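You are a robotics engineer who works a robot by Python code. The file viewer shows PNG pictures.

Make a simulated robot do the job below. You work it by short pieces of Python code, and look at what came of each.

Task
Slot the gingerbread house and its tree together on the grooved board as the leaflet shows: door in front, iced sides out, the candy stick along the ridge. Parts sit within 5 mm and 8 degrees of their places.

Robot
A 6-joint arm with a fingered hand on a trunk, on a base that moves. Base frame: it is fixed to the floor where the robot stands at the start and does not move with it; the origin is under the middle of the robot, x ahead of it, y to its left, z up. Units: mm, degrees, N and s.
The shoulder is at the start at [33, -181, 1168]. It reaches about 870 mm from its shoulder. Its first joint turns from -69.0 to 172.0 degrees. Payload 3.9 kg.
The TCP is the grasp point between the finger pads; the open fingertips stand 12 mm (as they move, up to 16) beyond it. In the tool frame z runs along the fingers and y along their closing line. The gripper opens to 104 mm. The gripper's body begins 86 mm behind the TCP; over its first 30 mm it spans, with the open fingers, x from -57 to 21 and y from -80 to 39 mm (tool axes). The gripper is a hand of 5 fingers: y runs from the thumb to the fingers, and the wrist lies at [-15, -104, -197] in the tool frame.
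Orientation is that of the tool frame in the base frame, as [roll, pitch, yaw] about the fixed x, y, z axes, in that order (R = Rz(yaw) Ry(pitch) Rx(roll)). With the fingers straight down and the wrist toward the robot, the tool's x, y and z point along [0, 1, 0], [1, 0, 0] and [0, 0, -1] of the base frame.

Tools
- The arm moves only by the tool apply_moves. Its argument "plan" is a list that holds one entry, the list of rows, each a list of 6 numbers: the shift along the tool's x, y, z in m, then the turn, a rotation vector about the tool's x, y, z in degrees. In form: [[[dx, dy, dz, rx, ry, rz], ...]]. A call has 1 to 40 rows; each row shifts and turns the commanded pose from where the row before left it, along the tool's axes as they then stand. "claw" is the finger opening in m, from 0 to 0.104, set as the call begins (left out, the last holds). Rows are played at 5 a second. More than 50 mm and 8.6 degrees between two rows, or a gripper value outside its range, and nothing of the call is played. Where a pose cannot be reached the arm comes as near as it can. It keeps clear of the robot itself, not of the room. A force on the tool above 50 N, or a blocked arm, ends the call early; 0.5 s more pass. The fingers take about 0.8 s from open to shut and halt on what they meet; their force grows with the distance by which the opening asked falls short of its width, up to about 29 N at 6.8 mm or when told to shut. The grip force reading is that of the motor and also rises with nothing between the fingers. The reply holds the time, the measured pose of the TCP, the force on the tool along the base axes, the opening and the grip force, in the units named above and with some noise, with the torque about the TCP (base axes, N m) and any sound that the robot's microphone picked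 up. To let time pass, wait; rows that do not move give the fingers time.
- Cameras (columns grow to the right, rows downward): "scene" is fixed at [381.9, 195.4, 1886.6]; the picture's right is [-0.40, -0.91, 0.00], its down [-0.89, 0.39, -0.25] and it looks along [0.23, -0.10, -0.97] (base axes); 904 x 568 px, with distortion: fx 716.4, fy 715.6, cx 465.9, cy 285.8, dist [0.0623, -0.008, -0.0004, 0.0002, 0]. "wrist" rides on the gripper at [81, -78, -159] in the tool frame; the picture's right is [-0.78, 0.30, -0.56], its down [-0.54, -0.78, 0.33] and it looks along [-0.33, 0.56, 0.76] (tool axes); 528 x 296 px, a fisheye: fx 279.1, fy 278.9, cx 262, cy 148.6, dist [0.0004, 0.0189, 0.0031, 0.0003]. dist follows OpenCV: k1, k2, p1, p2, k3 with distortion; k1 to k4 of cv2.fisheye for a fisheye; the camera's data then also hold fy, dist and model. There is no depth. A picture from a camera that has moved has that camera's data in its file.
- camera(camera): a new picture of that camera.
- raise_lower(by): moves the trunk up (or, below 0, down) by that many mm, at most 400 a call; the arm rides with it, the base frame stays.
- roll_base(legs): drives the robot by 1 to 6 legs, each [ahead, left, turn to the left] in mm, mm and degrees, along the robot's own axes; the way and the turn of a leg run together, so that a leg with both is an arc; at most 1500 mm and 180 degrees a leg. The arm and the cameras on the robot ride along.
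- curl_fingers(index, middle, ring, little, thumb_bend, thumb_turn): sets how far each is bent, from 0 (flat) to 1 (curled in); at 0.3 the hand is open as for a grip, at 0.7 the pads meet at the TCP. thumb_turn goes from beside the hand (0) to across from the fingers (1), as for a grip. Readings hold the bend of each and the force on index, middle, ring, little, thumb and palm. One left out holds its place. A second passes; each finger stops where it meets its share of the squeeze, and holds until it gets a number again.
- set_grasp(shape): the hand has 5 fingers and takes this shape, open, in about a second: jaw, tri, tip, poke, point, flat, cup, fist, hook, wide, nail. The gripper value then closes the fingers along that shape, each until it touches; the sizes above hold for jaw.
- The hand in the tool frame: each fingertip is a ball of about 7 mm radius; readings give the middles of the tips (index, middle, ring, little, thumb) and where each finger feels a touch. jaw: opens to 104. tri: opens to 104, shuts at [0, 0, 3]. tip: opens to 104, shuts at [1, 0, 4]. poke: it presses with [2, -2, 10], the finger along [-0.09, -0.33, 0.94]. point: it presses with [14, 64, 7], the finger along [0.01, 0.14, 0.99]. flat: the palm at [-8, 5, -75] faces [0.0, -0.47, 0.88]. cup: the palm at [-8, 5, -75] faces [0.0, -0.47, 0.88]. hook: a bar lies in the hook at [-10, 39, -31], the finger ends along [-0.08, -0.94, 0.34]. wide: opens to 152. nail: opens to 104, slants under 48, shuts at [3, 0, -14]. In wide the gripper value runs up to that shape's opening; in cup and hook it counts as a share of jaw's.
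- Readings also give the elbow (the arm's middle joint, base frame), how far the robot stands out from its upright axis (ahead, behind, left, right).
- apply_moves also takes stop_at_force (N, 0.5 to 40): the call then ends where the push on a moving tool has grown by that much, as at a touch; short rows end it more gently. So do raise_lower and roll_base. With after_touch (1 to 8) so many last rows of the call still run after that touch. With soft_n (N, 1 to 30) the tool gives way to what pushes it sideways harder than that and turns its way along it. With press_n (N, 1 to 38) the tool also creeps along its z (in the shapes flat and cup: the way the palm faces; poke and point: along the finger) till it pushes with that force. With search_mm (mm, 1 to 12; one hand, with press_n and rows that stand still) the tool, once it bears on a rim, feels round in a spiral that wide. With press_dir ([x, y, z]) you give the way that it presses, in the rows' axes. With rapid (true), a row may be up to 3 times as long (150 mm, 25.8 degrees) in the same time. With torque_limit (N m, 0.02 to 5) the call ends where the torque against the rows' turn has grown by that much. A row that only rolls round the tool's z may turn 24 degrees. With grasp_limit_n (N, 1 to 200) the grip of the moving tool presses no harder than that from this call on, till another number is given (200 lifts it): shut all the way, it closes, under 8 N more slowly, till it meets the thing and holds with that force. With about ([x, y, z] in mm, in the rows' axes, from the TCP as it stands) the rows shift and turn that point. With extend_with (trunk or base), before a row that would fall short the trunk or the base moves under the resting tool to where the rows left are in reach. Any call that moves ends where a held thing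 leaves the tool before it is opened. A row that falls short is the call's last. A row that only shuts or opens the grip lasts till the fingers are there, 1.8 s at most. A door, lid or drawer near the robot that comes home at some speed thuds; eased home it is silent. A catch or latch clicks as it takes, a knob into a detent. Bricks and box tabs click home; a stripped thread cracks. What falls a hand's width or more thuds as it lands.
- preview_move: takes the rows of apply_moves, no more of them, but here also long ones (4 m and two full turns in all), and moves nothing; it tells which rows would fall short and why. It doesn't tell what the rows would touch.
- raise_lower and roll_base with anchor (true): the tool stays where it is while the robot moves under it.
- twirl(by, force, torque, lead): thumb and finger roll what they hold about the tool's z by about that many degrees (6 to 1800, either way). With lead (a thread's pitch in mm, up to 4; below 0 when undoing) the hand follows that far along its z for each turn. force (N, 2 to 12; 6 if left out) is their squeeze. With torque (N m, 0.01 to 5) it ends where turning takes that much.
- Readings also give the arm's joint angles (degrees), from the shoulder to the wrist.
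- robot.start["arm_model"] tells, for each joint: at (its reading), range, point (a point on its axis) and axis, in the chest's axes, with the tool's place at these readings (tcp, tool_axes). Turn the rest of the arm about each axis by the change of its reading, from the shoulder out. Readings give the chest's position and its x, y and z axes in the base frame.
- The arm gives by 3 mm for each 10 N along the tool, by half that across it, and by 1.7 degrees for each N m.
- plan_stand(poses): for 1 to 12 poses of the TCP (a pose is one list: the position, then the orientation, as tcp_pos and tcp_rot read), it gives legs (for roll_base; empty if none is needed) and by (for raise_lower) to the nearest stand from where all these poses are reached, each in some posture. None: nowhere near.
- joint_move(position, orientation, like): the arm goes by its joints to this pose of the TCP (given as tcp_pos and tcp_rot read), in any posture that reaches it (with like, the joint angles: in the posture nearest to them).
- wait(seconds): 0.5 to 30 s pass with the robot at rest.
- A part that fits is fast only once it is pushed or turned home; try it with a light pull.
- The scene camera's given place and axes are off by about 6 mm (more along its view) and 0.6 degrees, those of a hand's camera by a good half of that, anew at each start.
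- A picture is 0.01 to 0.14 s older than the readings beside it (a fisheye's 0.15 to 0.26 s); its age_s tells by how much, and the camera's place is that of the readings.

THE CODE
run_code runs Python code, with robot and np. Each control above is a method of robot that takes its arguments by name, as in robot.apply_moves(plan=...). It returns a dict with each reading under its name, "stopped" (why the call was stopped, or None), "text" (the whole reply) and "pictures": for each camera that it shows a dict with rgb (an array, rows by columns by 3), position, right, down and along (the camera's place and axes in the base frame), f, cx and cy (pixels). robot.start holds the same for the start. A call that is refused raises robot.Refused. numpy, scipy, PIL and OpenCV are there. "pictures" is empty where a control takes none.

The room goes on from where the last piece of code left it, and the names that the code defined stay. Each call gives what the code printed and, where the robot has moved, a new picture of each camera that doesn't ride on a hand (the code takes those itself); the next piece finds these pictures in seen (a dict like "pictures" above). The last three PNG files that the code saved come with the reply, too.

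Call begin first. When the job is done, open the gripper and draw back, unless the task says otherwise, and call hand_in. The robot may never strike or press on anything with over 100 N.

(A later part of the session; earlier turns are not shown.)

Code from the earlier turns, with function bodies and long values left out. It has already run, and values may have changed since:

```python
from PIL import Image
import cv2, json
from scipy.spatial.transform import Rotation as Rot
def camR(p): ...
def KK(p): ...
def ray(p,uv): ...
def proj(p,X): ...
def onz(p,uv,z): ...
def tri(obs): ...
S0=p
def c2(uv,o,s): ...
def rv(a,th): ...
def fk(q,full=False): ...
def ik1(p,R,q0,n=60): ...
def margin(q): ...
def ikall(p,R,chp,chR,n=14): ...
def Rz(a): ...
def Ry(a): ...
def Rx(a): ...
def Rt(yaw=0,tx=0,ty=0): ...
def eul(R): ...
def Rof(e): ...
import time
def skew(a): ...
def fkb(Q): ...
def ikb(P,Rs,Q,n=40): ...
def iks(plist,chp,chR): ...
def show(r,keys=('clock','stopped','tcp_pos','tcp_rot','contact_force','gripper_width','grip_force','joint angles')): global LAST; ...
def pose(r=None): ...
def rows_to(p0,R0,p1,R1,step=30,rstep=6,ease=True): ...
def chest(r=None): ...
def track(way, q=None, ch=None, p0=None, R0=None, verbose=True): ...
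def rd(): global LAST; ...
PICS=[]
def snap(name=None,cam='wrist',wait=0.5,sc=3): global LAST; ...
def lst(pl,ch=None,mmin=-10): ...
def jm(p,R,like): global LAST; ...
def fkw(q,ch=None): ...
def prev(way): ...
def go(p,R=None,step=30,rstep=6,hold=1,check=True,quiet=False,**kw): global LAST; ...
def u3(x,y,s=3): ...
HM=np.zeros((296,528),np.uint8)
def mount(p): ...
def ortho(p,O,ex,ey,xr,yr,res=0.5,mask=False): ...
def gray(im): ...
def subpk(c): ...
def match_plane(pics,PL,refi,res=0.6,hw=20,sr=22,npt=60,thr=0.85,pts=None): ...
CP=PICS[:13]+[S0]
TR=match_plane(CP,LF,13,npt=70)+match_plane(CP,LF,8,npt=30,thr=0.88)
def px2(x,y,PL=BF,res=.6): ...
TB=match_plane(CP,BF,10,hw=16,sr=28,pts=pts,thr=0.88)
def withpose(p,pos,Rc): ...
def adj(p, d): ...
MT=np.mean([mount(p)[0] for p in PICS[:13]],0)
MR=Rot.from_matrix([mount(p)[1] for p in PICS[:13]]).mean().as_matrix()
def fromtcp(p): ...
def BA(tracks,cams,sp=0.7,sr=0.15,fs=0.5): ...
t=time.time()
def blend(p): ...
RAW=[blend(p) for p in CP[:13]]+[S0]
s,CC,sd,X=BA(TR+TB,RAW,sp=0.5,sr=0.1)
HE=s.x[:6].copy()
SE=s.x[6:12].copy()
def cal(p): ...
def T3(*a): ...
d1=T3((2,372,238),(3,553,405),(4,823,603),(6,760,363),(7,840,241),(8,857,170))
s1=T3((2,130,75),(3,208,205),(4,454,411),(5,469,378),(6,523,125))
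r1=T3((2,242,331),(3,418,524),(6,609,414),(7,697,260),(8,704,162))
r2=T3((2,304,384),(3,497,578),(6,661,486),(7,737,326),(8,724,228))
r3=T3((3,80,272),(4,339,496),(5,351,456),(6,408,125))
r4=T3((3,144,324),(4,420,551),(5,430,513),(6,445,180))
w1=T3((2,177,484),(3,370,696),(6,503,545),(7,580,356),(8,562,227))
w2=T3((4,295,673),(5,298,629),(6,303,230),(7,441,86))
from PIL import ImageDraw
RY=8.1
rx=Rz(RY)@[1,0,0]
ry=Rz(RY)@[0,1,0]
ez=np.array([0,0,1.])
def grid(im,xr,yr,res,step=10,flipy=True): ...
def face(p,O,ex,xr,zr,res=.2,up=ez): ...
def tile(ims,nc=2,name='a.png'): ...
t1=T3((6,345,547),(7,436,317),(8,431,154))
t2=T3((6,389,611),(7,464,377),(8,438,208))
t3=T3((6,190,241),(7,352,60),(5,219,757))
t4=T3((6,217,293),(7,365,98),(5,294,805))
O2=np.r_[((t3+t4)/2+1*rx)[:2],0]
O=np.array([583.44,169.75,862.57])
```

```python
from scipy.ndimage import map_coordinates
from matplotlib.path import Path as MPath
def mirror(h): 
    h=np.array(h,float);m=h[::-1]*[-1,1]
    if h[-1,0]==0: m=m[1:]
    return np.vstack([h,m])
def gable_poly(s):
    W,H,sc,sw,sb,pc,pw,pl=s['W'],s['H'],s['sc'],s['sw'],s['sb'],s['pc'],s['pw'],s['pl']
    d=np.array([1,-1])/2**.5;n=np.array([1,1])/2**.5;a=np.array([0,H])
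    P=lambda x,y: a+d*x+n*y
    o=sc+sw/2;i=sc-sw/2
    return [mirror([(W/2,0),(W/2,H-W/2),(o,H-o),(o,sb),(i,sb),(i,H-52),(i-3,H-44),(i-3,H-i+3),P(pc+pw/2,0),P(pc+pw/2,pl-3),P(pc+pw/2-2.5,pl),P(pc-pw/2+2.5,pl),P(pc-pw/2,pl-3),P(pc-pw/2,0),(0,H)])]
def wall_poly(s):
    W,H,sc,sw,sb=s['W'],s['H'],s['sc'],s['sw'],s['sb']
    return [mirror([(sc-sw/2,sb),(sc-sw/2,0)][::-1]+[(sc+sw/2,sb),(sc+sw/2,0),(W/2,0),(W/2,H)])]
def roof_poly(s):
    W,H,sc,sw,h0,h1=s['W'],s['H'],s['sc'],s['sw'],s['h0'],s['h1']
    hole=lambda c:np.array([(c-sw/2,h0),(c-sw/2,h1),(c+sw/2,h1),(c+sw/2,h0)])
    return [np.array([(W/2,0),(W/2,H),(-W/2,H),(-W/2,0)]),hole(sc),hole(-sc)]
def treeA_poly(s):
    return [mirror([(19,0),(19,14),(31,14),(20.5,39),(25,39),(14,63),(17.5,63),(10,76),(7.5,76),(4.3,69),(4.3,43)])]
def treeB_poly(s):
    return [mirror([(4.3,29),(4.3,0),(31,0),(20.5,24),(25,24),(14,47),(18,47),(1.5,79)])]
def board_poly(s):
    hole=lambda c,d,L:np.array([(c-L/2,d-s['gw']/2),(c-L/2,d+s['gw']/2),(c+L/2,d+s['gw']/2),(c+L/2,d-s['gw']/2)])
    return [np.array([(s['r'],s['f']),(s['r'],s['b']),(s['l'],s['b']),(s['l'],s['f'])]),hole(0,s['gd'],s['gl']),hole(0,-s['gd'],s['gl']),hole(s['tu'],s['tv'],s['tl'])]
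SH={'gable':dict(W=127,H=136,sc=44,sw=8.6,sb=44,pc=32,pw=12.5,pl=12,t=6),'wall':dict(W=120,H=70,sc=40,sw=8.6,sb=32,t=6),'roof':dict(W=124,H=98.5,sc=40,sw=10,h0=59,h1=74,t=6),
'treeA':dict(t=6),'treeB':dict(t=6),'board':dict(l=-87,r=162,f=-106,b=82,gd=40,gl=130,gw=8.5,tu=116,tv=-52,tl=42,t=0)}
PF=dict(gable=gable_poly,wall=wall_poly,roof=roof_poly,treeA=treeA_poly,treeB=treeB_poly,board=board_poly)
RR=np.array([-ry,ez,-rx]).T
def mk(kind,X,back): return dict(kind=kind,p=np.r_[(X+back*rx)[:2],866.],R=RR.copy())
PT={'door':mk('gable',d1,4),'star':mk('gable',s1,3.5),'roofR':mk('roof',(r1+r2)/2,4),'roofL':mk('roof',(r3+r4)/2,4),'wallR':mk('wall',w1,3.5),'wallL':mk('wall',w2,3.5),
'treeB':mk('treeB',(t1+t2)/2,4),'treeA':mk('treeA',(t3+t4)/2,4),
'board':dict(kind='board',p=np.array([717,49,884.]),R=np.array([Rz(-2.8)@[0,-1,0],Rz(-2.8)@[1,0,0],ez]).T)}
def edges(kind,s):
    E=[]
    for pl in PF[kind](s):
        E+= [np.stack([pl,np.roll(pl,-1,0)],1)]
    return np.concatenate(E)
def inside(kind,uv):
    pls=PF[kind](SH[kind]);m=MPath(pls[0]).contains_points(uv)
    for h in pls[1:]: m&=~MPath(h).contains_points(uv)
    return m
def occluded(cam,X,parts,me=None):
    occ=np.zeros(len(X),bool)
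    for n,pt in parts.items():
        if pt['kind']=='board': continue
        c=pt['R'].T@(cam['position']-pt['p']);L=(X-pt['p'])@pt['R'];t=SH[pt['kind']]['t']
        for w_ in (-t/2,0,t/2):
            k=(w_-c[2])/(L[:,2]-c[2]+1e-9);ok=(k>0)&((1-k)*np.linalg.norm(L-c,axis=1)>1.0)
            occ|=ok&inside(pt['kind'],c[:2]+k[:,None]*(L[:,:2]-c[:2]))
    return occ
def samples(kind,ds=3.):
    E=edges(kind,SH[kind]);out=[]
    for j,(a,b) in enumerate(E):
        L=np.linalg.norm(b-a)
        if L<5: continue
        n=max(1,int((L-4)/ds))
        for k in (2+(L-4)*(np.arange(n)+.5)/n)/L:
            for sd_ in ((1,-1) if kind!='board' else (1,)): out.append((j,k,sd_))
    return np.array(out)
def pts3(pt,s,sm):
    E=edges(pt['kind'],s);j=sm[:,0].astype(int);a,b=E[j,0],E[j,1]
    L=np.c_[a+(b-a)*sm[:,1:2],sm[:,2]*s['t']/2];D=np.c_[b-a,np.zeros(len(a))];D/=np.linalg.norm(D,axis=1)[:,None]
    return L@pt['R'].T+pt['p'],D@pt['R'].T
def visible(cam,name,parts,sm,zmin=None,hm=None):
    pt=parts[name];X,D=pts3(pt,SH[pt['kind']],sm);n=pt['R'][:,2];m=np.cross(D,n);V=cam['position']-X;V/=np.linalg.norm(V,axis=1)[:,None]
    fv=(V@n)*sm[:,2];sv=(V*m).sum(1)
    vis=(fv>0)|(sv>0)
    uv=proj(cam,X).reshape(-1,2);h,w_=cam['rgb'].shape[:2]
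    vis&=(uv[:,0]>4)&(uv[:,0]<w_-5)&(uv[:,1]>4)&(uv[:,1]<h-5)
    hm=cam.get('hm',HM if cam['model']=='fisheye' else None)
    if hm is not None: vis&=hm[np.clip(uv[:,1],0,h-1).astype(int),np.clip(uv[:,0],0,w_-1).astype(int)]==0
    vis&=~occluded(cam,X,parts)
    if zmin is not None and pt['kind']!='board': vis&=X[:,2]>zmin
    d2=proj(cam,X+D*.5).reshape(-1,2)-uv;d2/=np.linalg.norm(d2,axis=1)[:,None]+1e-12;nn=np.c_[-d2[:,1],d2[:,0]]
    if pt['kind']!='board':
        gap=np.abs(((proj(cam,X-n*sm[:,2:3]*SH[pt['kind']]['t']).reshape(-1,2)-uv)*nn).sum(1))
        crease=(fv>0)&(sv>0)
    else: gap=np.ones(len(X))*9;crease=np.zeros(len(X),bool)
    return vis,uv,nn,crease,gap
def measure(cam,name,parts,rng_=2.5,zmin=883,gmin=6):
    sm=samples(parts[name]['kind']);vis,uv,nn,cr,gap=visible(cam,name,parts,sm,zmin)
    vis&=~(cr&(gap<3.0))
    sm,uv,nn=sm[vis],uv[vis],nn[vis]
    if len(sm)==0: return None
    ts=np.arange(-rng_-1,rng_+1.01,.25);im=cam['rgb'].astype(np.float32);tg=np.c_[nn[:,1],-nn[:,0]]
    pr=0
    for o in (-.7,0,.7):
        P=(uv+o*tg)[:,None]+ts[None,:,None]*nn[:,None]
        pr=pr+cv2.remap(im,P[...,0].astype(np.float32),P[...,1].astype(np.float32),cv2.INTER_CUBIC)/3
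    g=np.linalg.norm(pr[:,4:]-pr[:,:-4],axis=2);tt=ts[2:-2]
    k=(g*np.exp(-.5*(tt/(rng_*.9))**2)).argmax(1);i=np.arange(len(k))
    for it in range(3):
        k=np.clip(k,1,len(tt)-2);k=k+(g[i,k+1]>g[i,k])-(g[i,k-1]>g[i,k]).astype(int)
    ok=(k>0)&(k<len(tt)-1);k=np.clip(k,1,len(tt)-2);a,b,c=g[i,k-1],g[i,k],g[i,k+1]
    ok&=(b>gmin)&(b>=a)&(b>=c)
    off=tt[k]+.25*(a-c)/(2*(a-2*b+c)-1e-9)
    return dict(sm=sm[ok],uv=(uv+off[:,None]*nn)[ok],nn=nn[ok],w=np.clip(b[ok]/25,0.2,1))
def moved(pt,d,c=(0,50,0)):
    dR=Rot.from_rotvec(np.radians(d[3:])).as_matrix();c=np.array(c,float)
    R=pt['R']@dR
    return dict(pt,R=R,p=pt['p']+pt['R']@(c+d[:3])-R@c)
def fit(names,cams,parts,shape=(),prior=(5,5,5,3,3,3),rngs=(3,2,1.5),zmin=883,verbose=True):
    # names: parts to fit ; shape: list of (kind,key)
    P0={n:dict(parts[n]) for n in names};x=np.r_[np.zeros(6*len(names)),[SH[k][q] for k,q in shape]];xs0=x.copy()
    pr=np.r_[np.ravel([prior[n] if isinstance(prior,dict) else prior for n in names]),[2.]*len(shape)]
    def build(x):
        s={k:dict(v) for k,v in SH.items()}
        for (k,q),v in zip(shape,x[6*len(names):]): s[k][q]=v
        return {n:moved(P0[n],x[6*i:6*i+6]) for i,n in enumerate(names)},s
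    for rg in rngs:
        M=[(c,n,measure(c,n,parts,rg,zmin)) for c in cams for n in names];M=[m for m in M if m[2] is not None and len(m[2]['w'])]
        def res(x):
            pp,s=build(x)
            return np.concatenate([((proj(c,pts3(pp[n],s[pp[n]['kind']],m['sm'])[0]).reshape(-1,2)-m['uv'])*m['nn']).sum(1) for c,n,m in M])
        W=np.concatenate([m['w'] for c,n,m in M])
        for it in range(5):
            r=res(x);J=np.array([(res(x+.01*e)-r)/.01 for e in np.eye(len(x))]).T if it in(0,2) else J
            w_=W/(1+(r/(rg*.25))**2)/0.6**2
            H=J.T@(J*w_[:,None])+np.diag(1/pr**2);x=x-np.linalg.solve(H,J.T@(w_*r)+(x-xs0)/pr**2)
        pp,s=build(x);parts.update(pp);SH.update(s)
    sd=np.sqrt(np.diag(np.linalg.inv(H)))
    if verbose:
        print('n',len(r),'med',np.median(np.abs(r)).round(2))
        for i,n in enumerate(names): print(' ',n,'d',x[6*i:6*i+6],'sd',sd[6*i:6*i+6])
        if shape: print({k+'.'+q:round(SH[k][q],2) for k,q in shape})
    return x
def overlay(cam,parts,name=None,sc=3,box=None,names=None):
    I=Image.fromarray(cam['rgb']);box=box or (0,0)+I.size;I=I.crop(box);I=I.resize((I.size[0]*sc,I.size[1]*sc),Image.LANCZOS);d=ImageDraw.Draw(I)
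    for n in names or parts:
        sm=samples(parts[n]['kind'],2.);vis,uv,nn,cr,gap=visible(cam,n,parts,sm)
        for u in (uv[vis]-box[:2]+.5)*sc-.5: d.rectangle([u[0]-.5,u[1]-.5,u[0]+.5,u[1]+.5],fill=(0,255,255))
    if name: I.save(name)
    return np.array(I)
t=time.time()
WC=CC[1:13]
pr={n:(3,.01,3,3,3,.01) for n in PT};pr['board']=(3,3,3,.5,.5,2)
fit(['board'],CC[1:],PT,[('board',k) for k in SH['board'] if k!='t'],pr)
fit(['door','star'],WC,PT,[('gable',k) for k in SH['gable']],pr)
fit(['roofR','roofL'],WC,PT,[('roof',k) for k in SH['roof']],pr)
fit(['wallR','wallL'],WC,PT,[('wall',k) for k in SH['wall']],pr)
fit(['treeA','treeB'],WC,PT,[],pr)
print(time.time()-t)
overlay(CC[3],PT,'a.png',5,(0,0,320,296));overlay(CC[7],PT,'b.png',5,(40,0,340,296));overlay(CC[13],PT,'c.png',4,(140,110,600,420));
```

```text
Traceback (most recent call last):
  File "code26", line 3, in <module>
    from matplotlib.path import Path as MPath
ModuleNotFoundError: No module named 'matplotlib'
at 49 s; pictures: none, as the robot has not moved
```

```python
def pip(pl,uv):
    a=pl[None];b=np.roll(pl,-1,0)[None];x=uv[:,0:1];y=uv[:,1:2]
    c=((a[...,1]>y)!=(b[...,1]>y))&(x<(b[...,0]-a[...,0])*(y-a[...,1])/(b[...,1]-a[...,1]+1e-12)+a[...,0])
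    return c.sum(1)%2==1
def mirror(h): 
    h=np.array(h,float);m=h[::-1]*[-1,1]
    if h[-1,0]==0: m=m[1:]
    return np.vstack([h,m])
def gable_poly(s):
    W,H,sc,sw,sb,pc,pw,pl=s['W'],s['H'],s['sc'],s['sw'],s['sb'],s['pc'],s['pw'],s['pl']
    d=np.array([1,-1])/2**.5;n=np.array([1,1])/2**.5;a=np.array([0,H])
    P=lambda x,y: a+d*x+n*y
    o=sc+sw/2;i=sc-sw/2
    return [mirror([(W/2,0),(W/2,H-W/2),(o,H-o),(o,sb),(i,sb),(i,H-52),(i-3,H-44),(i-3,H-i+3),P(pc+pw/2,0),P(pc+pw/2,pl-3),P(pc+pw/2-2.5,pl),P(pc-pw/2+2.5,pl),P(pc-pw/2,pl-3),P(pc-pw/2,0),(0,H)])]
def wall_poly(s):
    W,H,sc,sw,sb=s['W'],s['H'],s['sc'],s['sw'],s['sb']
    return [mirror([(sc-sw/2,0),(sc-sw/2,sb),(sc+sw/2,sb),(sc+sw/2,0),(W/2,0),(W/2,H)])]
def roof_poly(s):
    W,H,sc,sw,h0,h1=s['W'],s['H'],s['sc'],s['sw'],s['h0'],s['h1']
    hole=lambda c:np.array([(c-sw/2,h0),(c-sw/2,h1),(c+sw/2,h1),(c+sw/2,h0)])
    return [np.array([(W/2,0),(W/2,H),(-W/2,H),(-W/2,0)]),hole(sc),hole(-sc)]
def treeA_poly(s):
    return [mirror([(19,0),(19,14),(31,14),(20.5,39),(25,39),(14,63),(17.5,63),(10,76),(7.5,76),(4.3,69),(4.3,43)])]
def treeB_poly(s):
    return [mirror([(4.3,29),(4.3,0),(31,0),(20.5,24),(25,24),(14,47),(18,47),(1.5,79)])]
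def board_poly(s):
    hole=lambda c,d,L:np.array([(c-L/2,d-s['gw']/2),(c-L/2,d+s['gw']/2),(c+L/2,d+s['gw']/2),(c+L/2,d-s['gw']/2)])
    return [np.array([(s['r'],s['f']),(s['r'],s['b']),(s['l'],s['b']),(s['l'],s['f'])]),hole(0,s['gd'],s['gl']),hole(0,-s['gd'],s['gl']),hole(s['tu'],s['tv'],s['tl'])]
SH={'gable':dict(W=127,H=136,sc=44,sw=8.6,sb=44,pc=32,pw=12.5,pl=12,t=6),'wall':dict(W=120,H=70,sc=40,sw=8.6,sb=32,t=6),'roof':dict(W=124,H=98.5,sc=40,sw=10,h0=59,h1=74,t=6),
'treeA':dict(t=6),'treeB':dict(t=6),'board':dict(l=-86,r=161,f=-106,b=82,gd=40,gl=130,gw=8.5,tu=116,tv=-52,tl=42,t=0)}
PF=dict(gable=gable_poly,wall=wall_poly,roof=roof_poly,treeA=treeA_poly,treeB=treeB_poly,board=board_poly)
RR=np.array([-ry,ez,-rx]).T
def mk(kind,X,back): return dict(kind=kind,p=np.r_[(X+back*rx)[:2],866.],R=RR.copy())
PT={'door':mk('gable',d1,4),'star':mk('gable',s1,3.5),'roofR':mk('roof',(r1+r2)/2,4),'roofL':mk('roof',(r3+r4)/2,4),'wallR':mk('wall',w1,3.5),'wallL':mk('wall',w2,3.5),
'treeB':mk('treeB',(t1+t2)/2,4),'treeA':mk('treeA',(t3+t4)/2,4),
'board':dict(kind='board',p=np.array([717,49,884.]),R=np.array([Rz(-2.8)@[0,-1,0],Rz(-2.8)@[1,0,0],ez]).T)}
def edges(kind,s):
    return np.concatenate([np.stack([pl,np.roll(pl,-1,0)],1) for pl in PF[kind](s)])
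def inside(kind,uv):
    pls=PF[kind](SH[kind]);m=pip(pls[0],uv)
    for h in pls[1:]: m&=~pip(h,uv)
    return m
def occluded(cam,X,parts,me=None):
    occ=np.zeros(len(X),bool)
    for n,pt in parts.items():
        if pt['kind']=='board': continue
        c=pt['R'].T@(cam['position']-pt['p']);L=(X-pt['p'])@pt['R'];t=SH[pt['kind']]['t']
        for w_ in (-t/2,0,t/2):
            k=(w_-c[2])/(L[:,2]-c[2]+1e-9);ok=(k>0)&((1-k)*np.linalg.norm(L-c,axis=1)>1.0)
            occ|=ok&inside(pt['kind'],c[:2]+k[:,None]*(L[:,:2]-c[:2]))
    return occ
def samples(kind,ds=3.):
    E=edges(kind,SH[kind]);out=[]
    for j,(a,b) in enumerate(E):
        L=np.linalg.norm(b-a)
        if L<5: continue
        n=max(1,int((L-4)/ds))
        for k in (2+(L-4)*(np.arange(n)+.5)/n)/L:
            for sd_ in ((1,-1) if kind!='board' else (1,)): out.append((j,k,sd_))
    return np.array(out)
def pts3(pt,s,sm):
    E=edges(pt['kind'],s);j=sm[:,0].astype(int);a,b=E[j,0],E[j,1]
    L=np.c_[a+(b-a)*sm[:,1:2],sm[:,2]*s['t']/2];D=np.c_[b-a,np.zeros(len(a))];D/=np.linalg.norm(D,axis=1)[:,None]
    return L@pt['R'].T+pt['p'],D@pt['R'].T
def visible(cam,name,parts,sm,zmin=None,hm=None):
    pt=parts[name];X,D=pts3(pt,SH[pt['kind']],sm);n=pt['R'][:,2];m=np.cross(D,n);V=cam['position']-X;V/=np.linalg.norm(V,axis=1)[:,None]
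    fv=(V@n)*sm[:,2];sv=(V*m).sum(1)
    vis=(fv>0)|(sv>0)
    uv=proj(cam,X).reshape(-1,2);h,w_=cam['rgb'].shape[:2]
    vis&=(uv[:,0]>4)&(uv[:,0]<w_-5)&(uv[:,1]>4)&(uv[:,1]<h-5)
    hm=cam.get('hm',HM if cam['model']=='fisheye' else None)
    if hm is not None: vis&=hm[np.clip(uv[:,1],0,h-1).astype(int),np.clip(uv[:,0],0,w_-1).astype(int)]==0
    vis&=~occluded(cam,X,parts)
    if zmin is not None and pt['kind']!='board': vis&=X[:,2]>zmin
    d2=proj(cam,X+D*.5).reshape(-1,2)-uv;d2/=np.linalg.norm(d2,axis=1)[:,None]+1e-12;nn=np.c_[-d2[:,1],d2[:,0]]
    if pt['kind']!='board':
        gap=np.abs(((proj(cam,X-n*sm[:,2:3]*SH[pt['kind']]['t']).reshape(-1,2)-uv)*nn).sum(1))
        crease=(fv>0)&(sv>0)
    else: gap=np.ones(len(X))*9;crease=np.zeros(len(X),bool)
    return vis,uv,nn,crease,gap
def measure(cam,name,parts,rng_=2.5,zmin=883,gmin=6):
    sm=samples(parts[name]['kind']);vis,uv,nn,cr,gap=visible(cam,name,parts,sm,zmin)
    vis&=~(cr&(gap<3.0))
    sm,uv,nn=sm[vis],uv[vis],nn[vis]
    if len(sm)==0: return None
    ts=np.arange(-rng_-1,rng_+1.01,.25);im=cam['rgb'].astype(np.float32);tg=np.c_[nn[:,1],-nn[:,0]]
    pr=0
    for o in (-.7,0,.7):
        P=(uv+o*tg)[:,None]+ts[None,:,None]*nn[:,None]
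        pr=pr+cv2.remap(im,P[...,0].astype(np.float32),P[...,1].astype(np.float32),cv2.INTER_CUBIC)/3
    g=np.linalg.norm(pr[:,4:]-pr[:,:-4],axis=2);tt=ts[2:-2]
    k=(g*np.exp(-.5*(tt/(rng_*.9))**2)).argmax(1);i=np.arange(len(k))
    for it in range(3):
        k=np.clip(k,1,len(tt)-2);k=k+(g[i,k+1]>g[i,k])-(g[i,k-1]>g[i,k]).astype(int)
    ok=(k>0)&(k<len(tt)-1);k=np.clip(k,1,len(tt)-2);a,b,c=g[i,k-1],g[i,k],g[i,k+1]
    ok&=(b>gmin)&(b>=a)&(b>=c)
    off=tt[k]+.25*(a-c)/(2*(a-2*b+c)-1e-9)
    return dict(sm=sm[ok],uv=(uv+off[:,None]*nn)[ok],nn=nn[ok],w=np.clip(b[ok]/25,0.2,1))
def moved(pt,d,c=(0,50,0)):
    dR=Rot.from_rotvec(np.radians(d[3:])).as_matrix();c=np.array(c,float)
    R=pt['R']@dR
    return dict(pt,R=R,p=pt['p']+pt['R']@(c+d[:3])-R@c)
def fit(names,cams,parts,shape=(),prior=(5,5,5,3,3,3),rngs=(3,2,1.5),zmin=883,verbose=True):
    P0={n:dict(parts[n]) for n in names};x=np.r_[np.zeros(6*len(names)),[SH[k][q] for k,q in shape]];xs0=x.copy()
    pr=np.r_[np.ravel([prior[n] if isinstance(prior,dict) else prior for n in names]),[2.]*len(shape)]
    def build(x):
        s={k:dict(v) for k,v in SH.items()}
        for (k,q),v in zip(shape,x[6*len(names):]): s[k][q]=v
        return {n:moved(P0[n],x[6*i:6*i+6]) for i,n in enumerate(names)},s
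    for rg in rngs:
        M=[(c,n,measure(c,n,parts,rg,zmin)) for c in cams for n in names];M=[m for m in M if m[2] is not None and len(m[2]['w'])]
        def res(x):
            pp,s=build(x)
            return np.concatenate([((proj(c,pts3(pp[n],s[pp[n]['kind']],m['sm'])[0]).reshape(-1,2)-m['uv'])*m['nn']).sum(1) for c,n,m in M])
        W=np.concatenate([m['w'] for c,n,m in M])
        for it in range(5):
            r=res(x);J=np.array([(res(x+.01*e)-r)/.01 for e in np.eye(len(x))]).T if it in(0,2) else J
            w_=W/(1+(r/(rg*.25))**2)/0.6**2
            H=J.T@(J*w_[:,None])+np.diag(1/pr**2);x=x-np.linalg.solve(H,J.T@(w_*r)+(x-xs0)/pr**2)
        pp,s=build(x);parts.update(pp);SH.update(s)
    sd=np.sqrt(np.diag(np.linalg.inv(H)))
    if verbose:
        print('n',len(r),'med',np.median(np.abs(r)).round(2))
        for i,n in enumerate(names): print(' ',n,'d',x[6*i:6*i+6],'sd',sd[6*i:6*i+6])
        if shape: print({k+'.'+q:round(float(SH[k][q]),2) for k,q in shape})
    return x
def overlay(cam,parts,name=None,sc=3,box=None,names=None):
    I=Image.fromarray(cam['rgb']);box=box or (0,0)+I.size;I=I.crop(box);I=I.resize((I.size[0]*sc,I.size[1]*sc),Image.LANCZOS);d=ImageDraw.Draw(I)
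    for n in names or parts:
        sm=samples(parts[n]['kind'],2.);vis,uv,nn,cr,gap=visible(cam,n,parts,sm)
        for u in (uv[vis]-box[:2]+.5)*sc-.5: d.rectangle([u[0]-.5,u[1]-.5,u[0]+.5,u[1]+.5],fill=(0,255,255))
    if name: I.save(name)
    return np.array(I)
t=time.time()
WC=CC[1:13]
pr={n:(3,.01,3,3,3,.01) for n in PT};pr['board']=(3,3,3,.5,.5,2)
fit(['board'],CC[1:],PT,[('board',k) for k in SH['board'] if k!='t'],pr)
fit(['door','star'],WC,PT,[('gable',k) for k in SH['gable']],pr)
fit(['roofR','roofL'],WC,PT,[('roof',k) for k in SH['roof']],pr)
fit(['wallR','wallL'],WC,PT,[('wall',k) for k in SH['wall']],pr)
fit(['treeA','treeB'],WC,PT,[],pr)
print(time.time()-t)
overlay(CC[3],PT,'a.png',5,(0,0,320,296));overlay(CC[7],PT,'b.png',5,(40,0,340,296));overlay(CC[13],PT,'c.png',4,(140,110,600,420));
```

```text
n 2755 med 0.13
  board d [-0.31  0.07 -0.81 -0.08  0.07  0.14] sd [0.14 0.03 0.11 0.06 0.05 0.02]
{'board.l': -86.97, 'board.r': 161.94, 'board.f': -106.11, 'board.b': 82.38, 'board.gd': 39.85, 'board.gl': 130.3, 'board.gw': 8.92, 'board.tu': 115.16, 'board.tv': -52.11, 'board.tl': 42.52}
n 1967 med 0.17
  door d [-0.39 -0.    0.19 -0.02  0.05 -0.  ] sd [0.04 0.01 0.08 0.1  0.07 0.01]
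  star d [-0.    0.    0.13 -0.01  0.04  0.  ] sd [0.05 0.01 0.09 0.1  0.07 0.01]
{'gable.W': 126.84, 'gable.H': 136.07, 'gable.sc': 43.86, 'gable.sw': 9.07, 'gable.sb': 44.96, 'gable.pc': 32.51, 'gable.pw': 12.92, 'gable.pl': 14.04, 'gable.t': 6.54}
n 2441 med 0.16
  roofR d [-0.09 -0.    0.35  0.2   0.09 -0.  ] sd [0.04 0.01 0.07 0.11 0.05 0.01]
  roofL d [-0.05  0.    0.42  0.05  0.05 -0.  ] sd [0.06 0.01 0.09 0.12 0.05 0.01]
{'roof.W': 123.0, 'roof.H': 99.03, 'roof.sc': 39.94, 'roof.sw': 10.29, 'roof.h0': 59.05, 'roof.h1': 75.01, 'roof.t': 6.68}
n 2041 med 0.16
  wallR d [ 0.16 -0.    0.31  0.35  0.07 -0.  ] sd [0.05 0.01 0.04 0.12 0.04 0.01]
  wallL d [-0.09  0.    0.78 -0.    0.01  0.  ] sd [0.08 0.01 0.06 0.14 0.05 0.01]
{'wall.W': 118.95, 'wall.H': 71.59, 'wall.sc': 40.05, 'wall.sw': 8.58, 'wall.sb': 32.6, 'wall.t': 6.7}
n 910 med 0.4
  treeA d [-1.01  0.   -0.45  0.09  0.12 -0.  ] sd [0.13 0.01 0.06 0.19 0.2  0.01]
  treeB d [-0.68  0.    0.18  0.11  0.67 -0.  ] sd [0.1  0.01 0.06 0.17 0.26 0.01]
11.895875930786133
at 49 s; pictures: a.png, b.png, c.png
```

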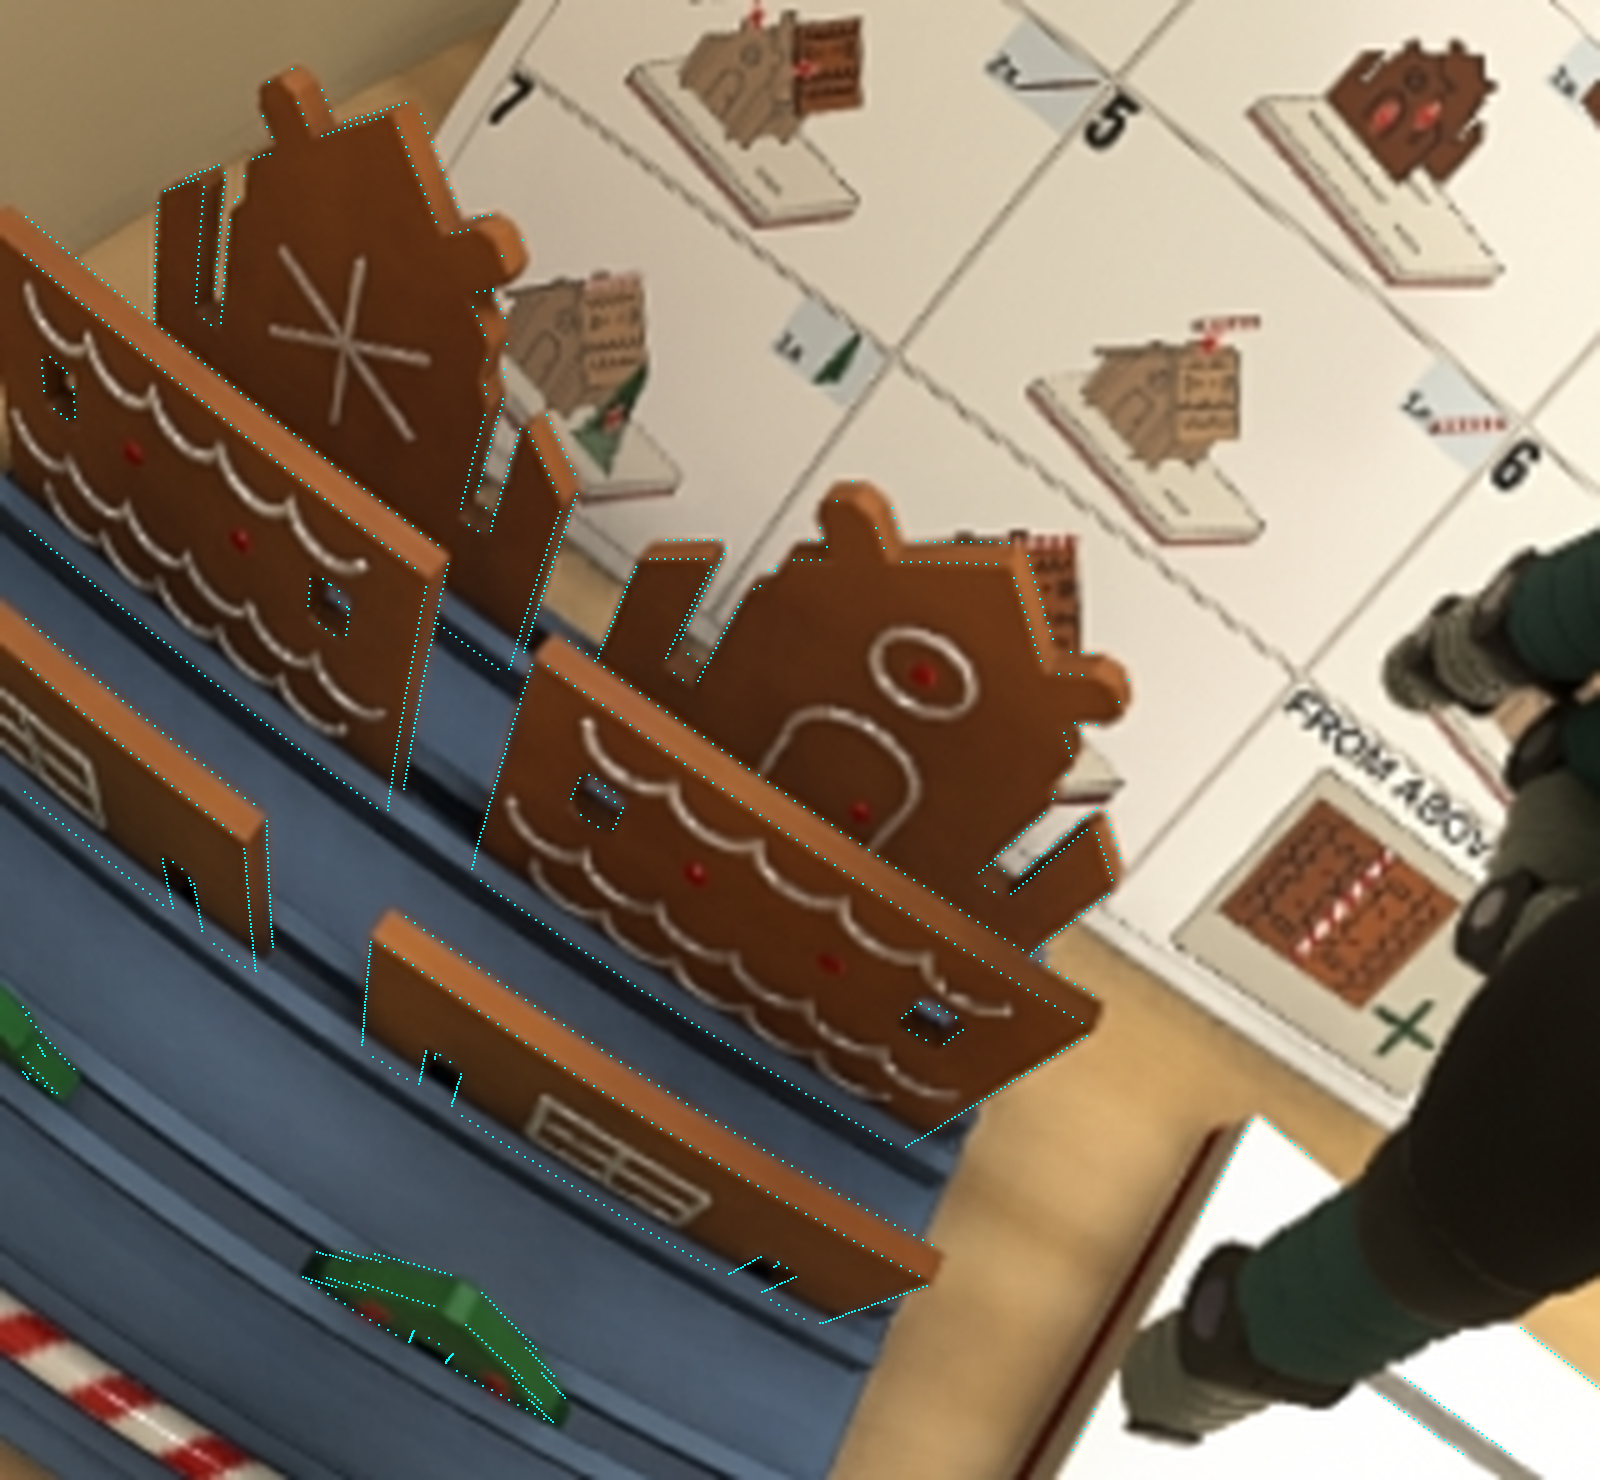

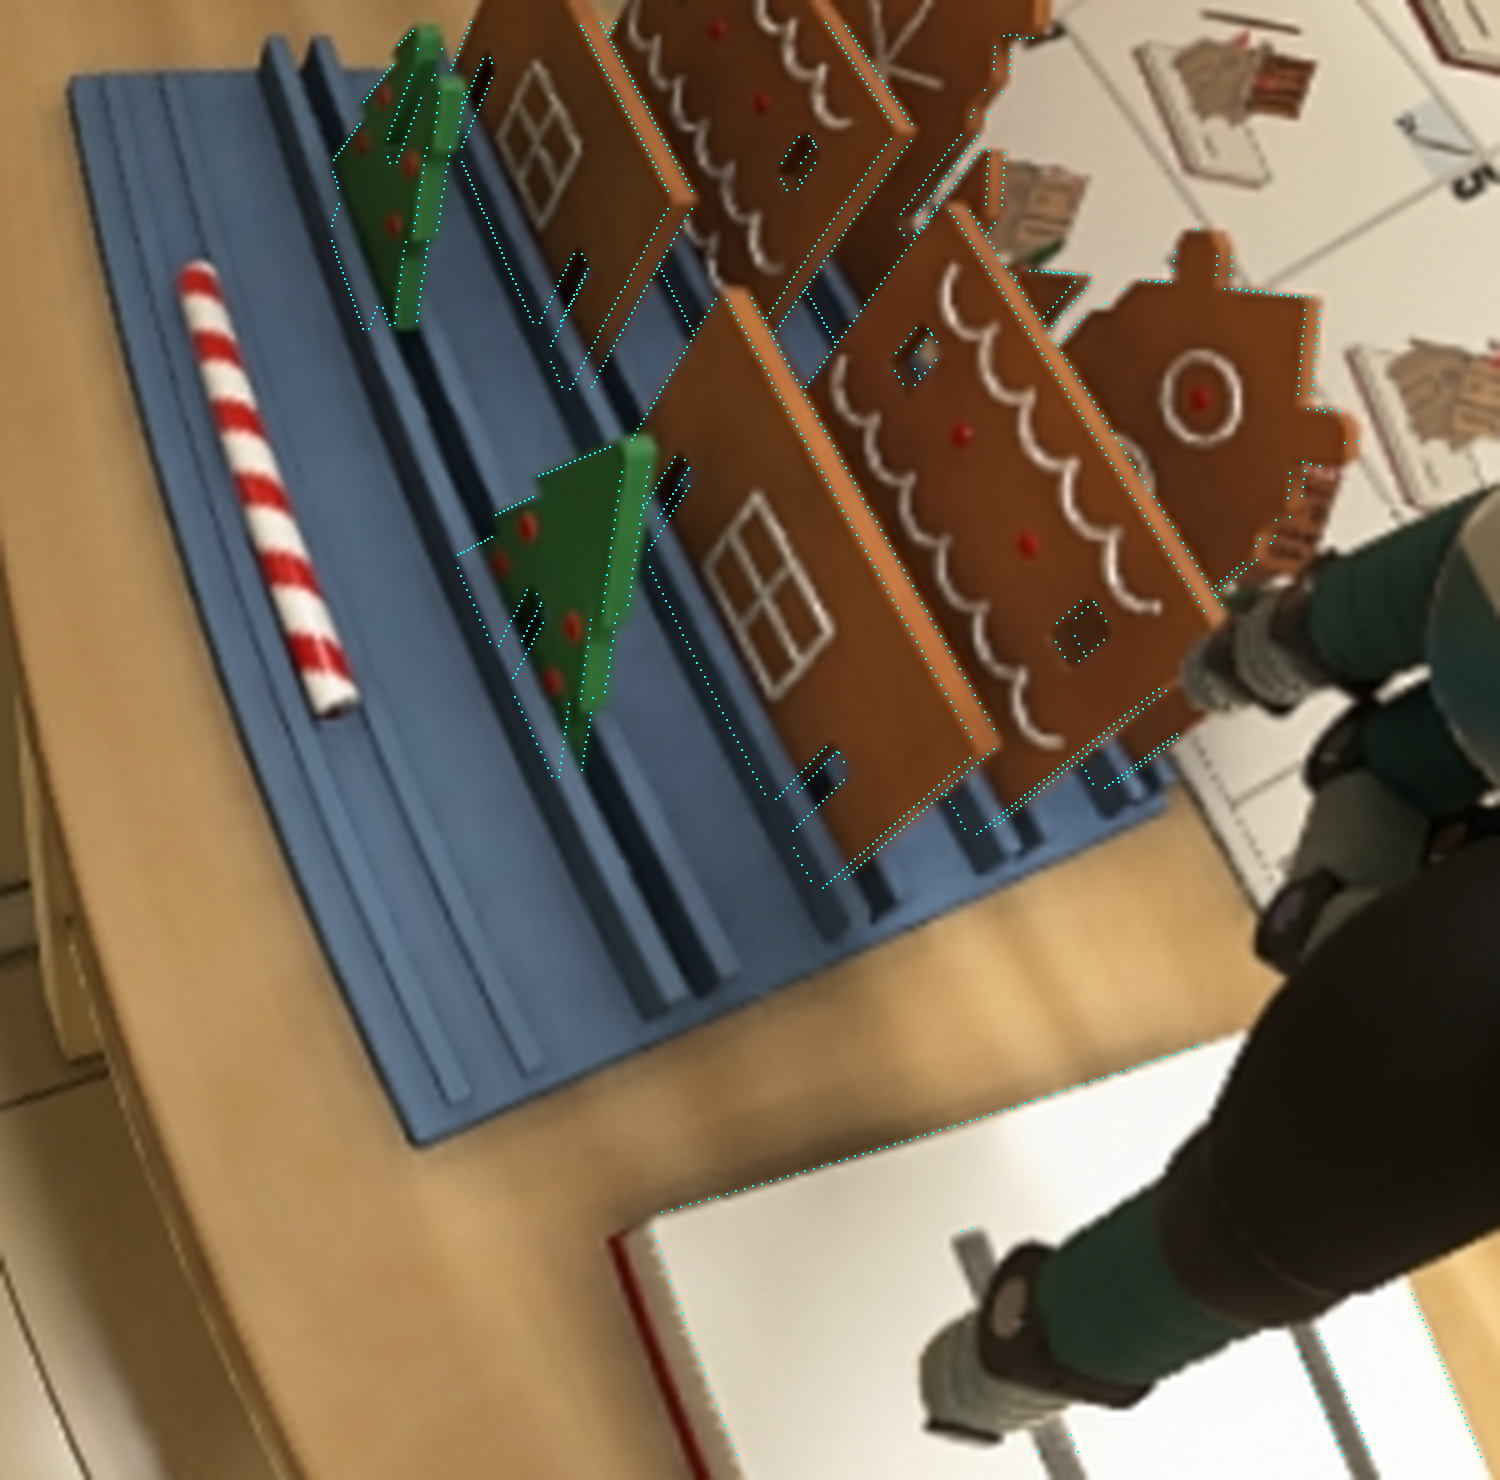

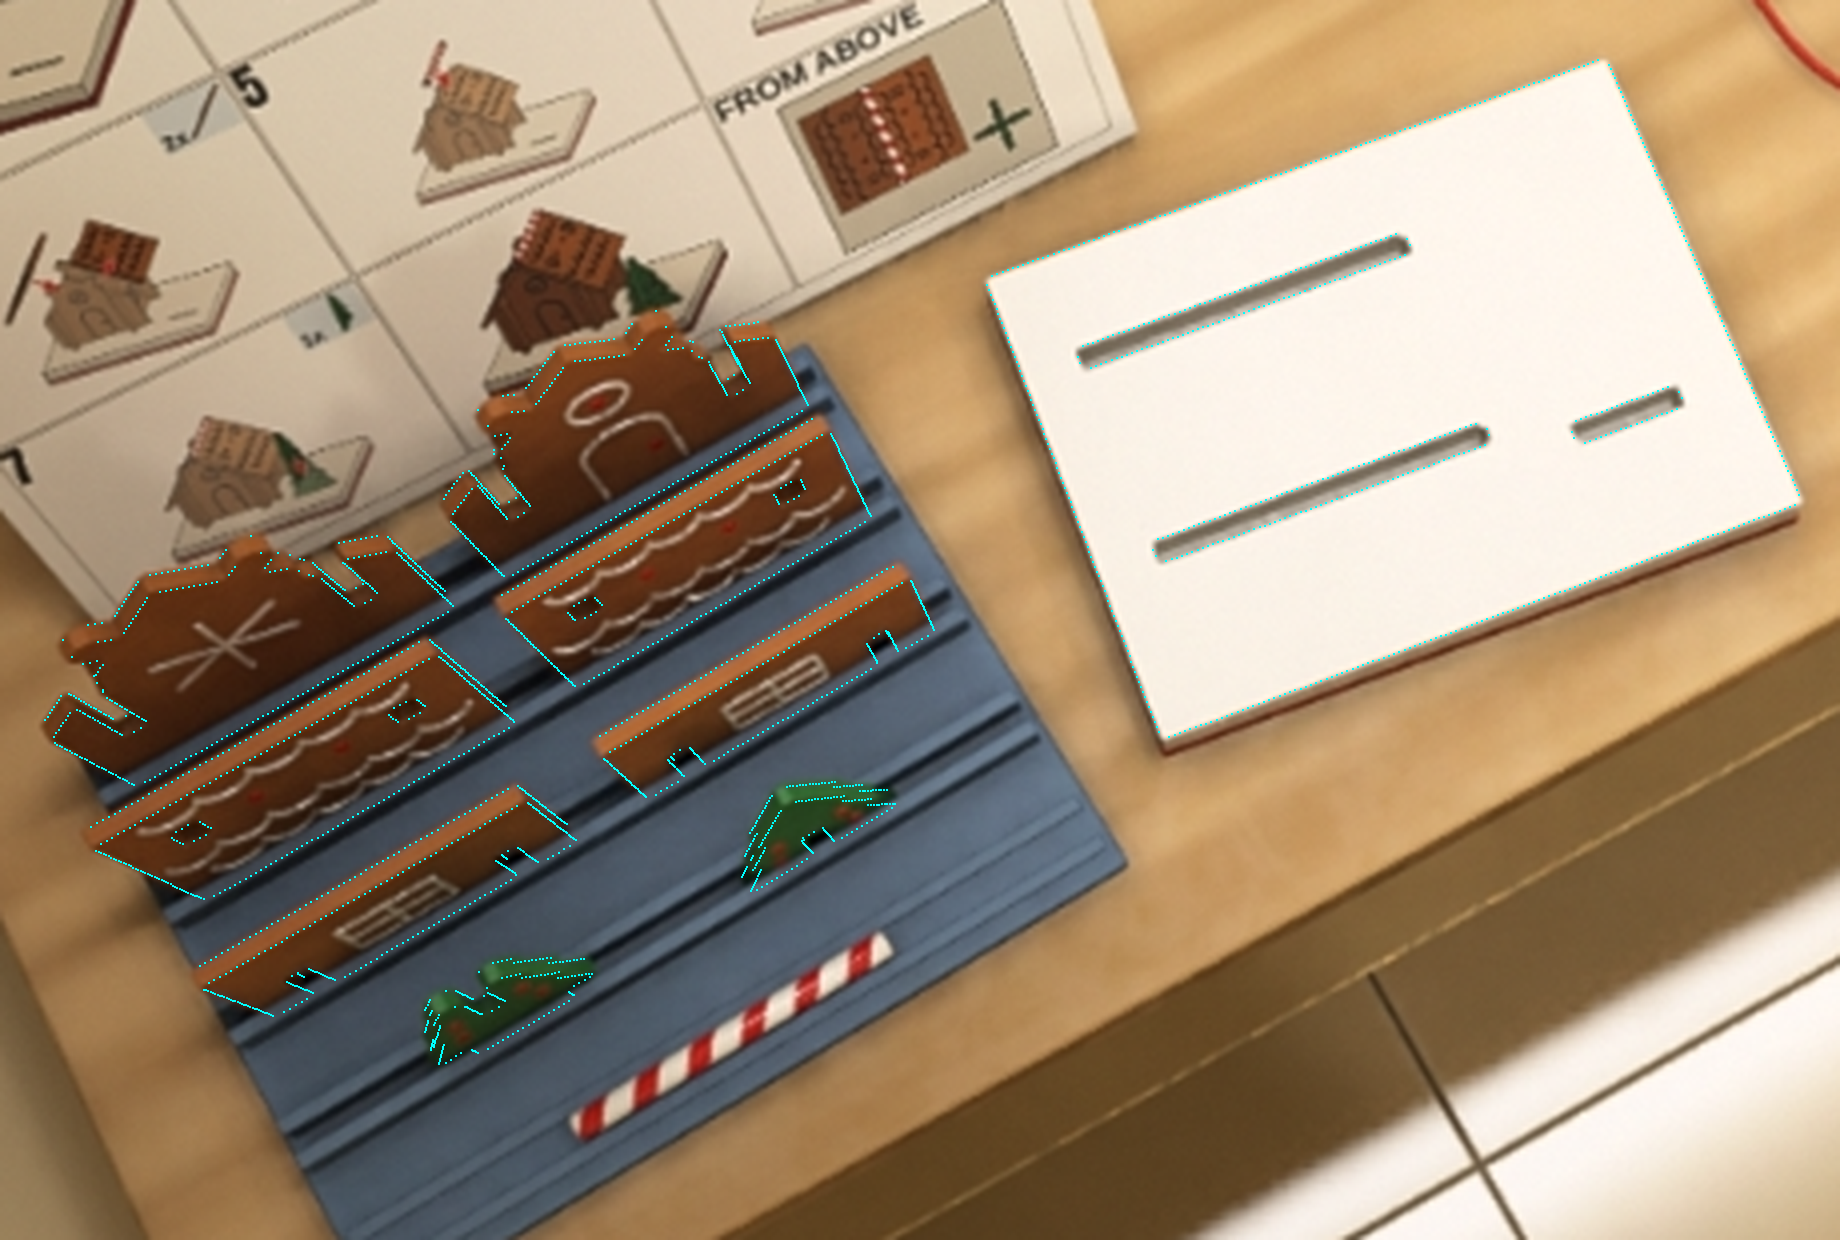

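```python
for n,pt in PT.items(): print(n,pt['p'],'u',pt['R'][:,0],np.degrees(np.arctan2(pt['R'][0,0],-pt['R'][1,0])).round(2))
go((740,80,1050),Rt(20,0))
r=robot.set_grasp(shape='tri');LAST=r;print(r['fingertips'],r['bend'])
def claw(w_,n=3,**kw):
    global LAST
    LAST=robot.apply_moves(plan=[[[0]*6]*n],claw=w_/1000,**kw);r=LAST
    print('w',r['gripper_width'],'F',r['grip_force'],r['finger forces'],r['fingertips'],r['contact_force'],r['stopped']);return r
claw(50);claw(30);snap('a.png',sc=2);claw(15);claw(7);snap('b.png',sc=2);claw(30)
```

```text
door [783.34 273.9  866.  ] u [ 0.14 -0.99 -0.  ] 8.15
star [762.23 420.05 866.  ] u [ 0.14 -0.99  0.  ] 8.14
roofR [734.08 266.66 866.  ] u [ 0.14 -0.99 -0.  ] 8.19
roofL [712.77 412.75 866.  ] u [ 0.14 -0.99 -0.  ] 8.15
wallR [684.78 259.53 866.  ] u [ 0.14 -0.99 -0.  ] 8.17
wallL [663.37 405.75 866.  ] u [ 0.14 -0.99  0.  ] 8.11
treeB [633.64 267.07 866.  ] u [ 0.15 -0.99  0.  ] 8.77
treeA [616.4  385.25 866.  ] u [ 0.14 -0.99 -0.  ] 8.22
board [717.08  49.19 883.26] u [-0.05 -1.   -0.  ] -2.66
{'clock': 51.1, 'stopped': None, 'tcp_pos': [738.2, 78.7, 1051.4], 'tcp_rot': [-179.8, 0.1, 110.1], 'contact_force': [0.7, 0.0, -0.3], 'gripper_width': 104.0, 'grip_force': 0.0, 'joint angles': [10.6, 44.6, 0.0, 117.8, 28.2, -90.1, 35.9]}
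[[8.8, 58.0, 3.5], [-9.0, 55.3, 3.9], [-24.8, -6.9, -55.3], [-36.4, -8.0, -60.4], [-0.5, -59.3, 1.8]] [0.31, 0.33, 0.95, 0.96, 0.3, 0.97]
w 48.7 F 0.0 [0.0, 0.0, 0.0, 0.0, 0.1, 0.1] [[7.7, 32.4, 3.5], [-7.9, 32.4, 4.3], [-24.6, -8.3, -55.8], [-36.1, -8.0, -61.6], [-0.1, -33.2, 2.9]] [0.6, -0.2, 0.7] None
w 31.1 F 0.0 [0.1, 0.0, 0.1, 0.0, 0.0, 0.1] [[8.4, 22.7, 3.9], [-9.5, 22.8, 4.1], [-24.9, -6.5, -55.0], [-34.9, -9.3, -61.1], [0.4, -23.3, 2.9]] [0.0, -0.1, 0.1] None
w 14.2 F 0.0 [0.0, 0.0, 0.0, 0.1, 0.0, 0.0] [[7.8, 14.3, 3.5], [-9.3, 14.4, 4.0], [-24.9, -6.5, -55.0], [-34.9, -9.3, -61.1], [0.2, -15.5, 3.2]] [-0.3, 0.9, -0.1] None
w 7.1 F 0.2 [0.0, 0.0, 0.1, 0.1, 0.1, 0.2] [[8.9, 10.7, 3.6], [-8.4, 11.2, 4.0], [-24.9, -6.5, -55.0], [-36.7, -8.6, -60.8], [0.0, -10.7, 2.7]] [-1.2, -1.0, -0.1] None
w 27.6 F 0.2 [0.1, 0.0, 0.1, 0.1, 0.0, 0.1] [[8.9, 21.9, 4.8], [-8.2, 22.6, 3.9], [-24.9, -6.5, -55.0], [-36.7, -8.6, -60.8], [-0.2, -21.9, 2.8]] [-0.1, 0.4, 0.3] None
at 60 s; pictures: scene, a.png, b.png
```

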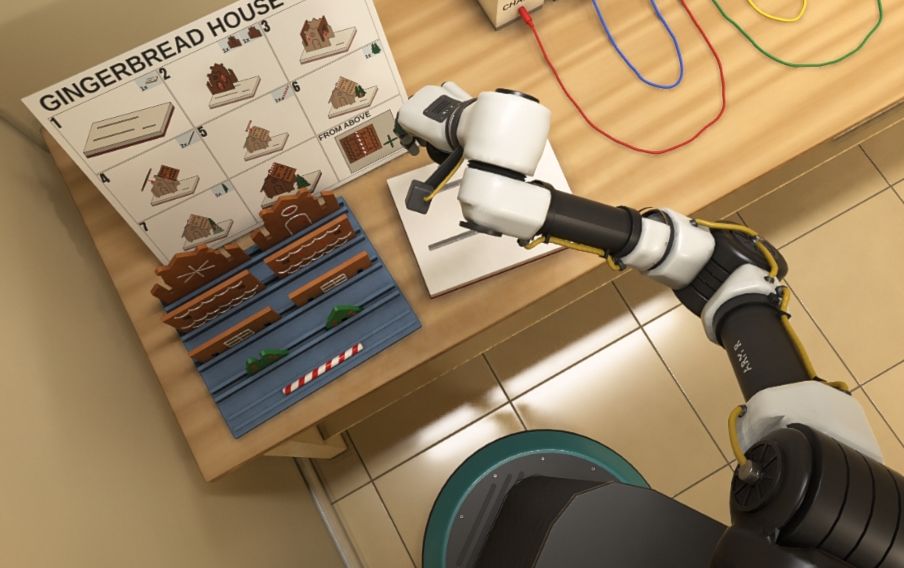

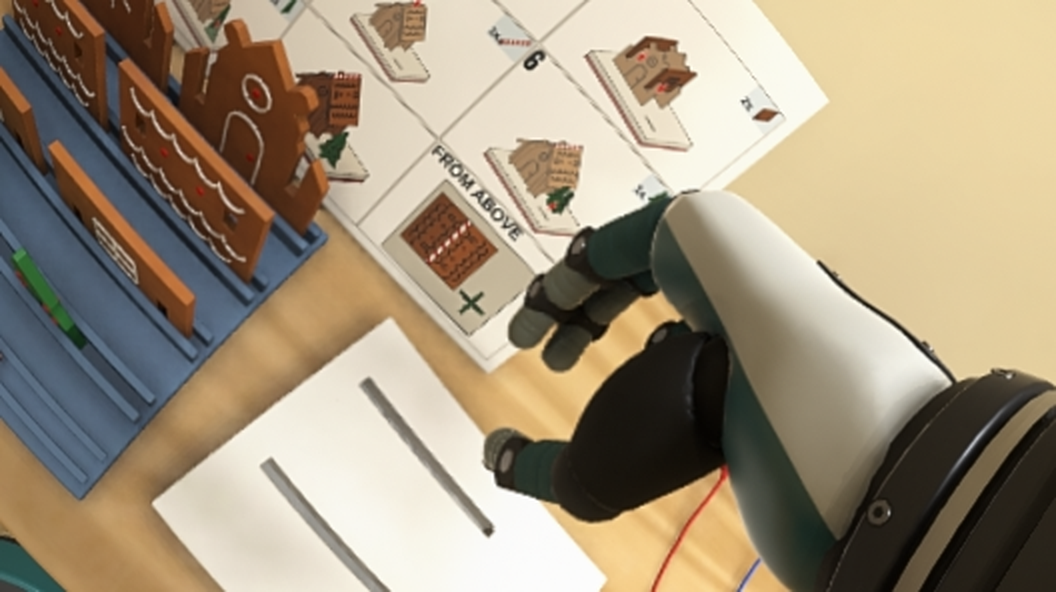

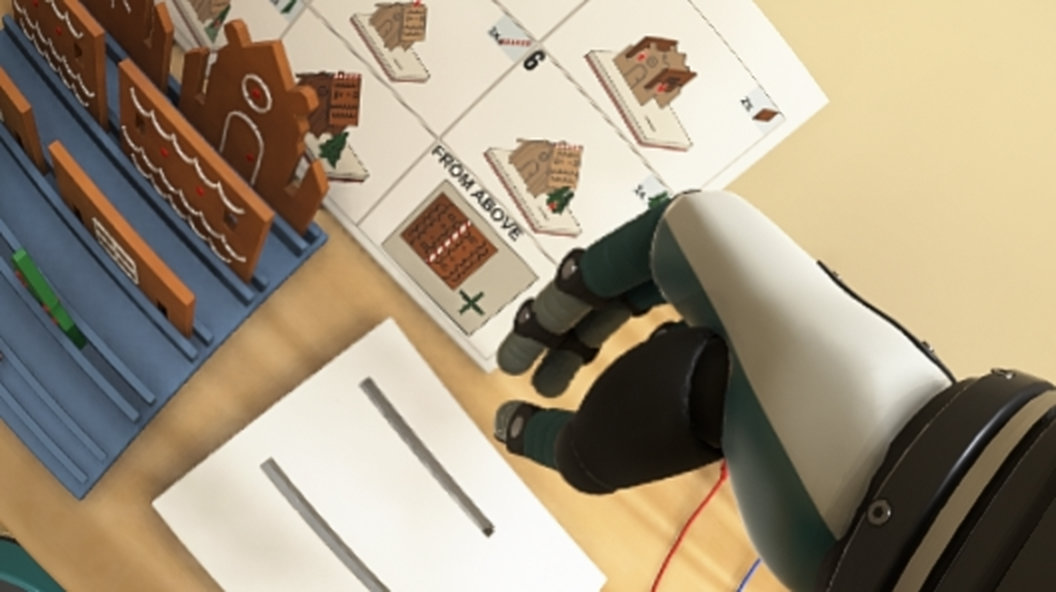

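```python
def toolcam(p):
    c=adj(withpose(p,MT,MR),HE);return c
tc=toolcam(PICS[-1]);I=Image.fromarray(tc['rgb']).crop((230,120,330,240)).resize((1000,1200),Image.LANCZOS);d=ImageDraw.Draw(I)
for f_ in [[8.9,10.7,3.6],[-8.4,11.2,4.0],[0.0,-10.7,2.7]]:
    u=(proj(tc,f_)-[230,120]+.5)*10;r_=279*7/np.linalg.norm(tc['position']-f_)*10
    d.ellipse([u[0]-r_,u[1]-r_,u[0]+r_,u[1]+r_],outline=(0,255,255))
I.save('a.png');print(tc['position'])
BY=-2.66;RY=8.15
bp=PT['board']['p'].copy();bu=Rz(BY)@[0,-1,0];bv=Rz(BY)@[1,0,0]
def Bp(u,v,h): return bp+bu*u+bv*v+ez*h
print('door');track([((783,274,1050),Rt(RY)),((783,274,980),Rt(RY)),((783,274,1030),Rt(RY)),((783,130,1030),Rt(RY)),(Bp(0,-40,150),Rt(BY)),(Bp(0,-40,100),Rt(BY))]);
for ty in (-40,-20,0,20,40):
    print(ty);lst({'pick':((762,420,980),Rt(RY,0,ty)),'place':(Bp(0,40,100),Rt(BY+180,0,ty))})
```

```text
[  83.08  -83.08 -158.05]
door
[ 783.  274. 1050.] margin 18 err 0.0 [ 43.   2.  78. -17. -88.  27.]
[783. 274. 980.] margin 25 err 0.0 [ 38.   2.  73. -18. -79.  30.]
[ 783.  274. 1030.] margin 25 err 0.0 [ 41.   2.  77. -17. -86.  28.]
[ 783.  130. 1030.] margin 23 err 0.0 [ 26.  23.  99.   4. -92.  29.]
[ 677.12   51.04 1033.26] margin 12 err 0.0 [   2.   37.  128.   10. -103.   55.]
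[677.12  51.04 983.26] margin 16 err 0.0 [ -2.  32. 123.   4. -95.  53.]
-40
pick []
place [([61, 46, 2, -129, 115, -18], 0), ([47, 43, 43, 77, -123, -162], -7)]
-20
pick []
place [([57, 42, 18, -138, 120, 1], -4)]
0
pick [([55, -11, 38, -32, -66, 46], 12), ([54, 0, 50, 161, 73, -147], 3)]
place [([69, 37, 7, -163, 117, 7], -1)]
20
pick [([45, -7, 58, -13, -63, 44], 16)]
place []
40
pick [([37, -1, 69, 6, -54, 45], 21), ([38, 13, 61, -155, 49, -144], 9)]
place []
at 60 s; pictures: a.png
```

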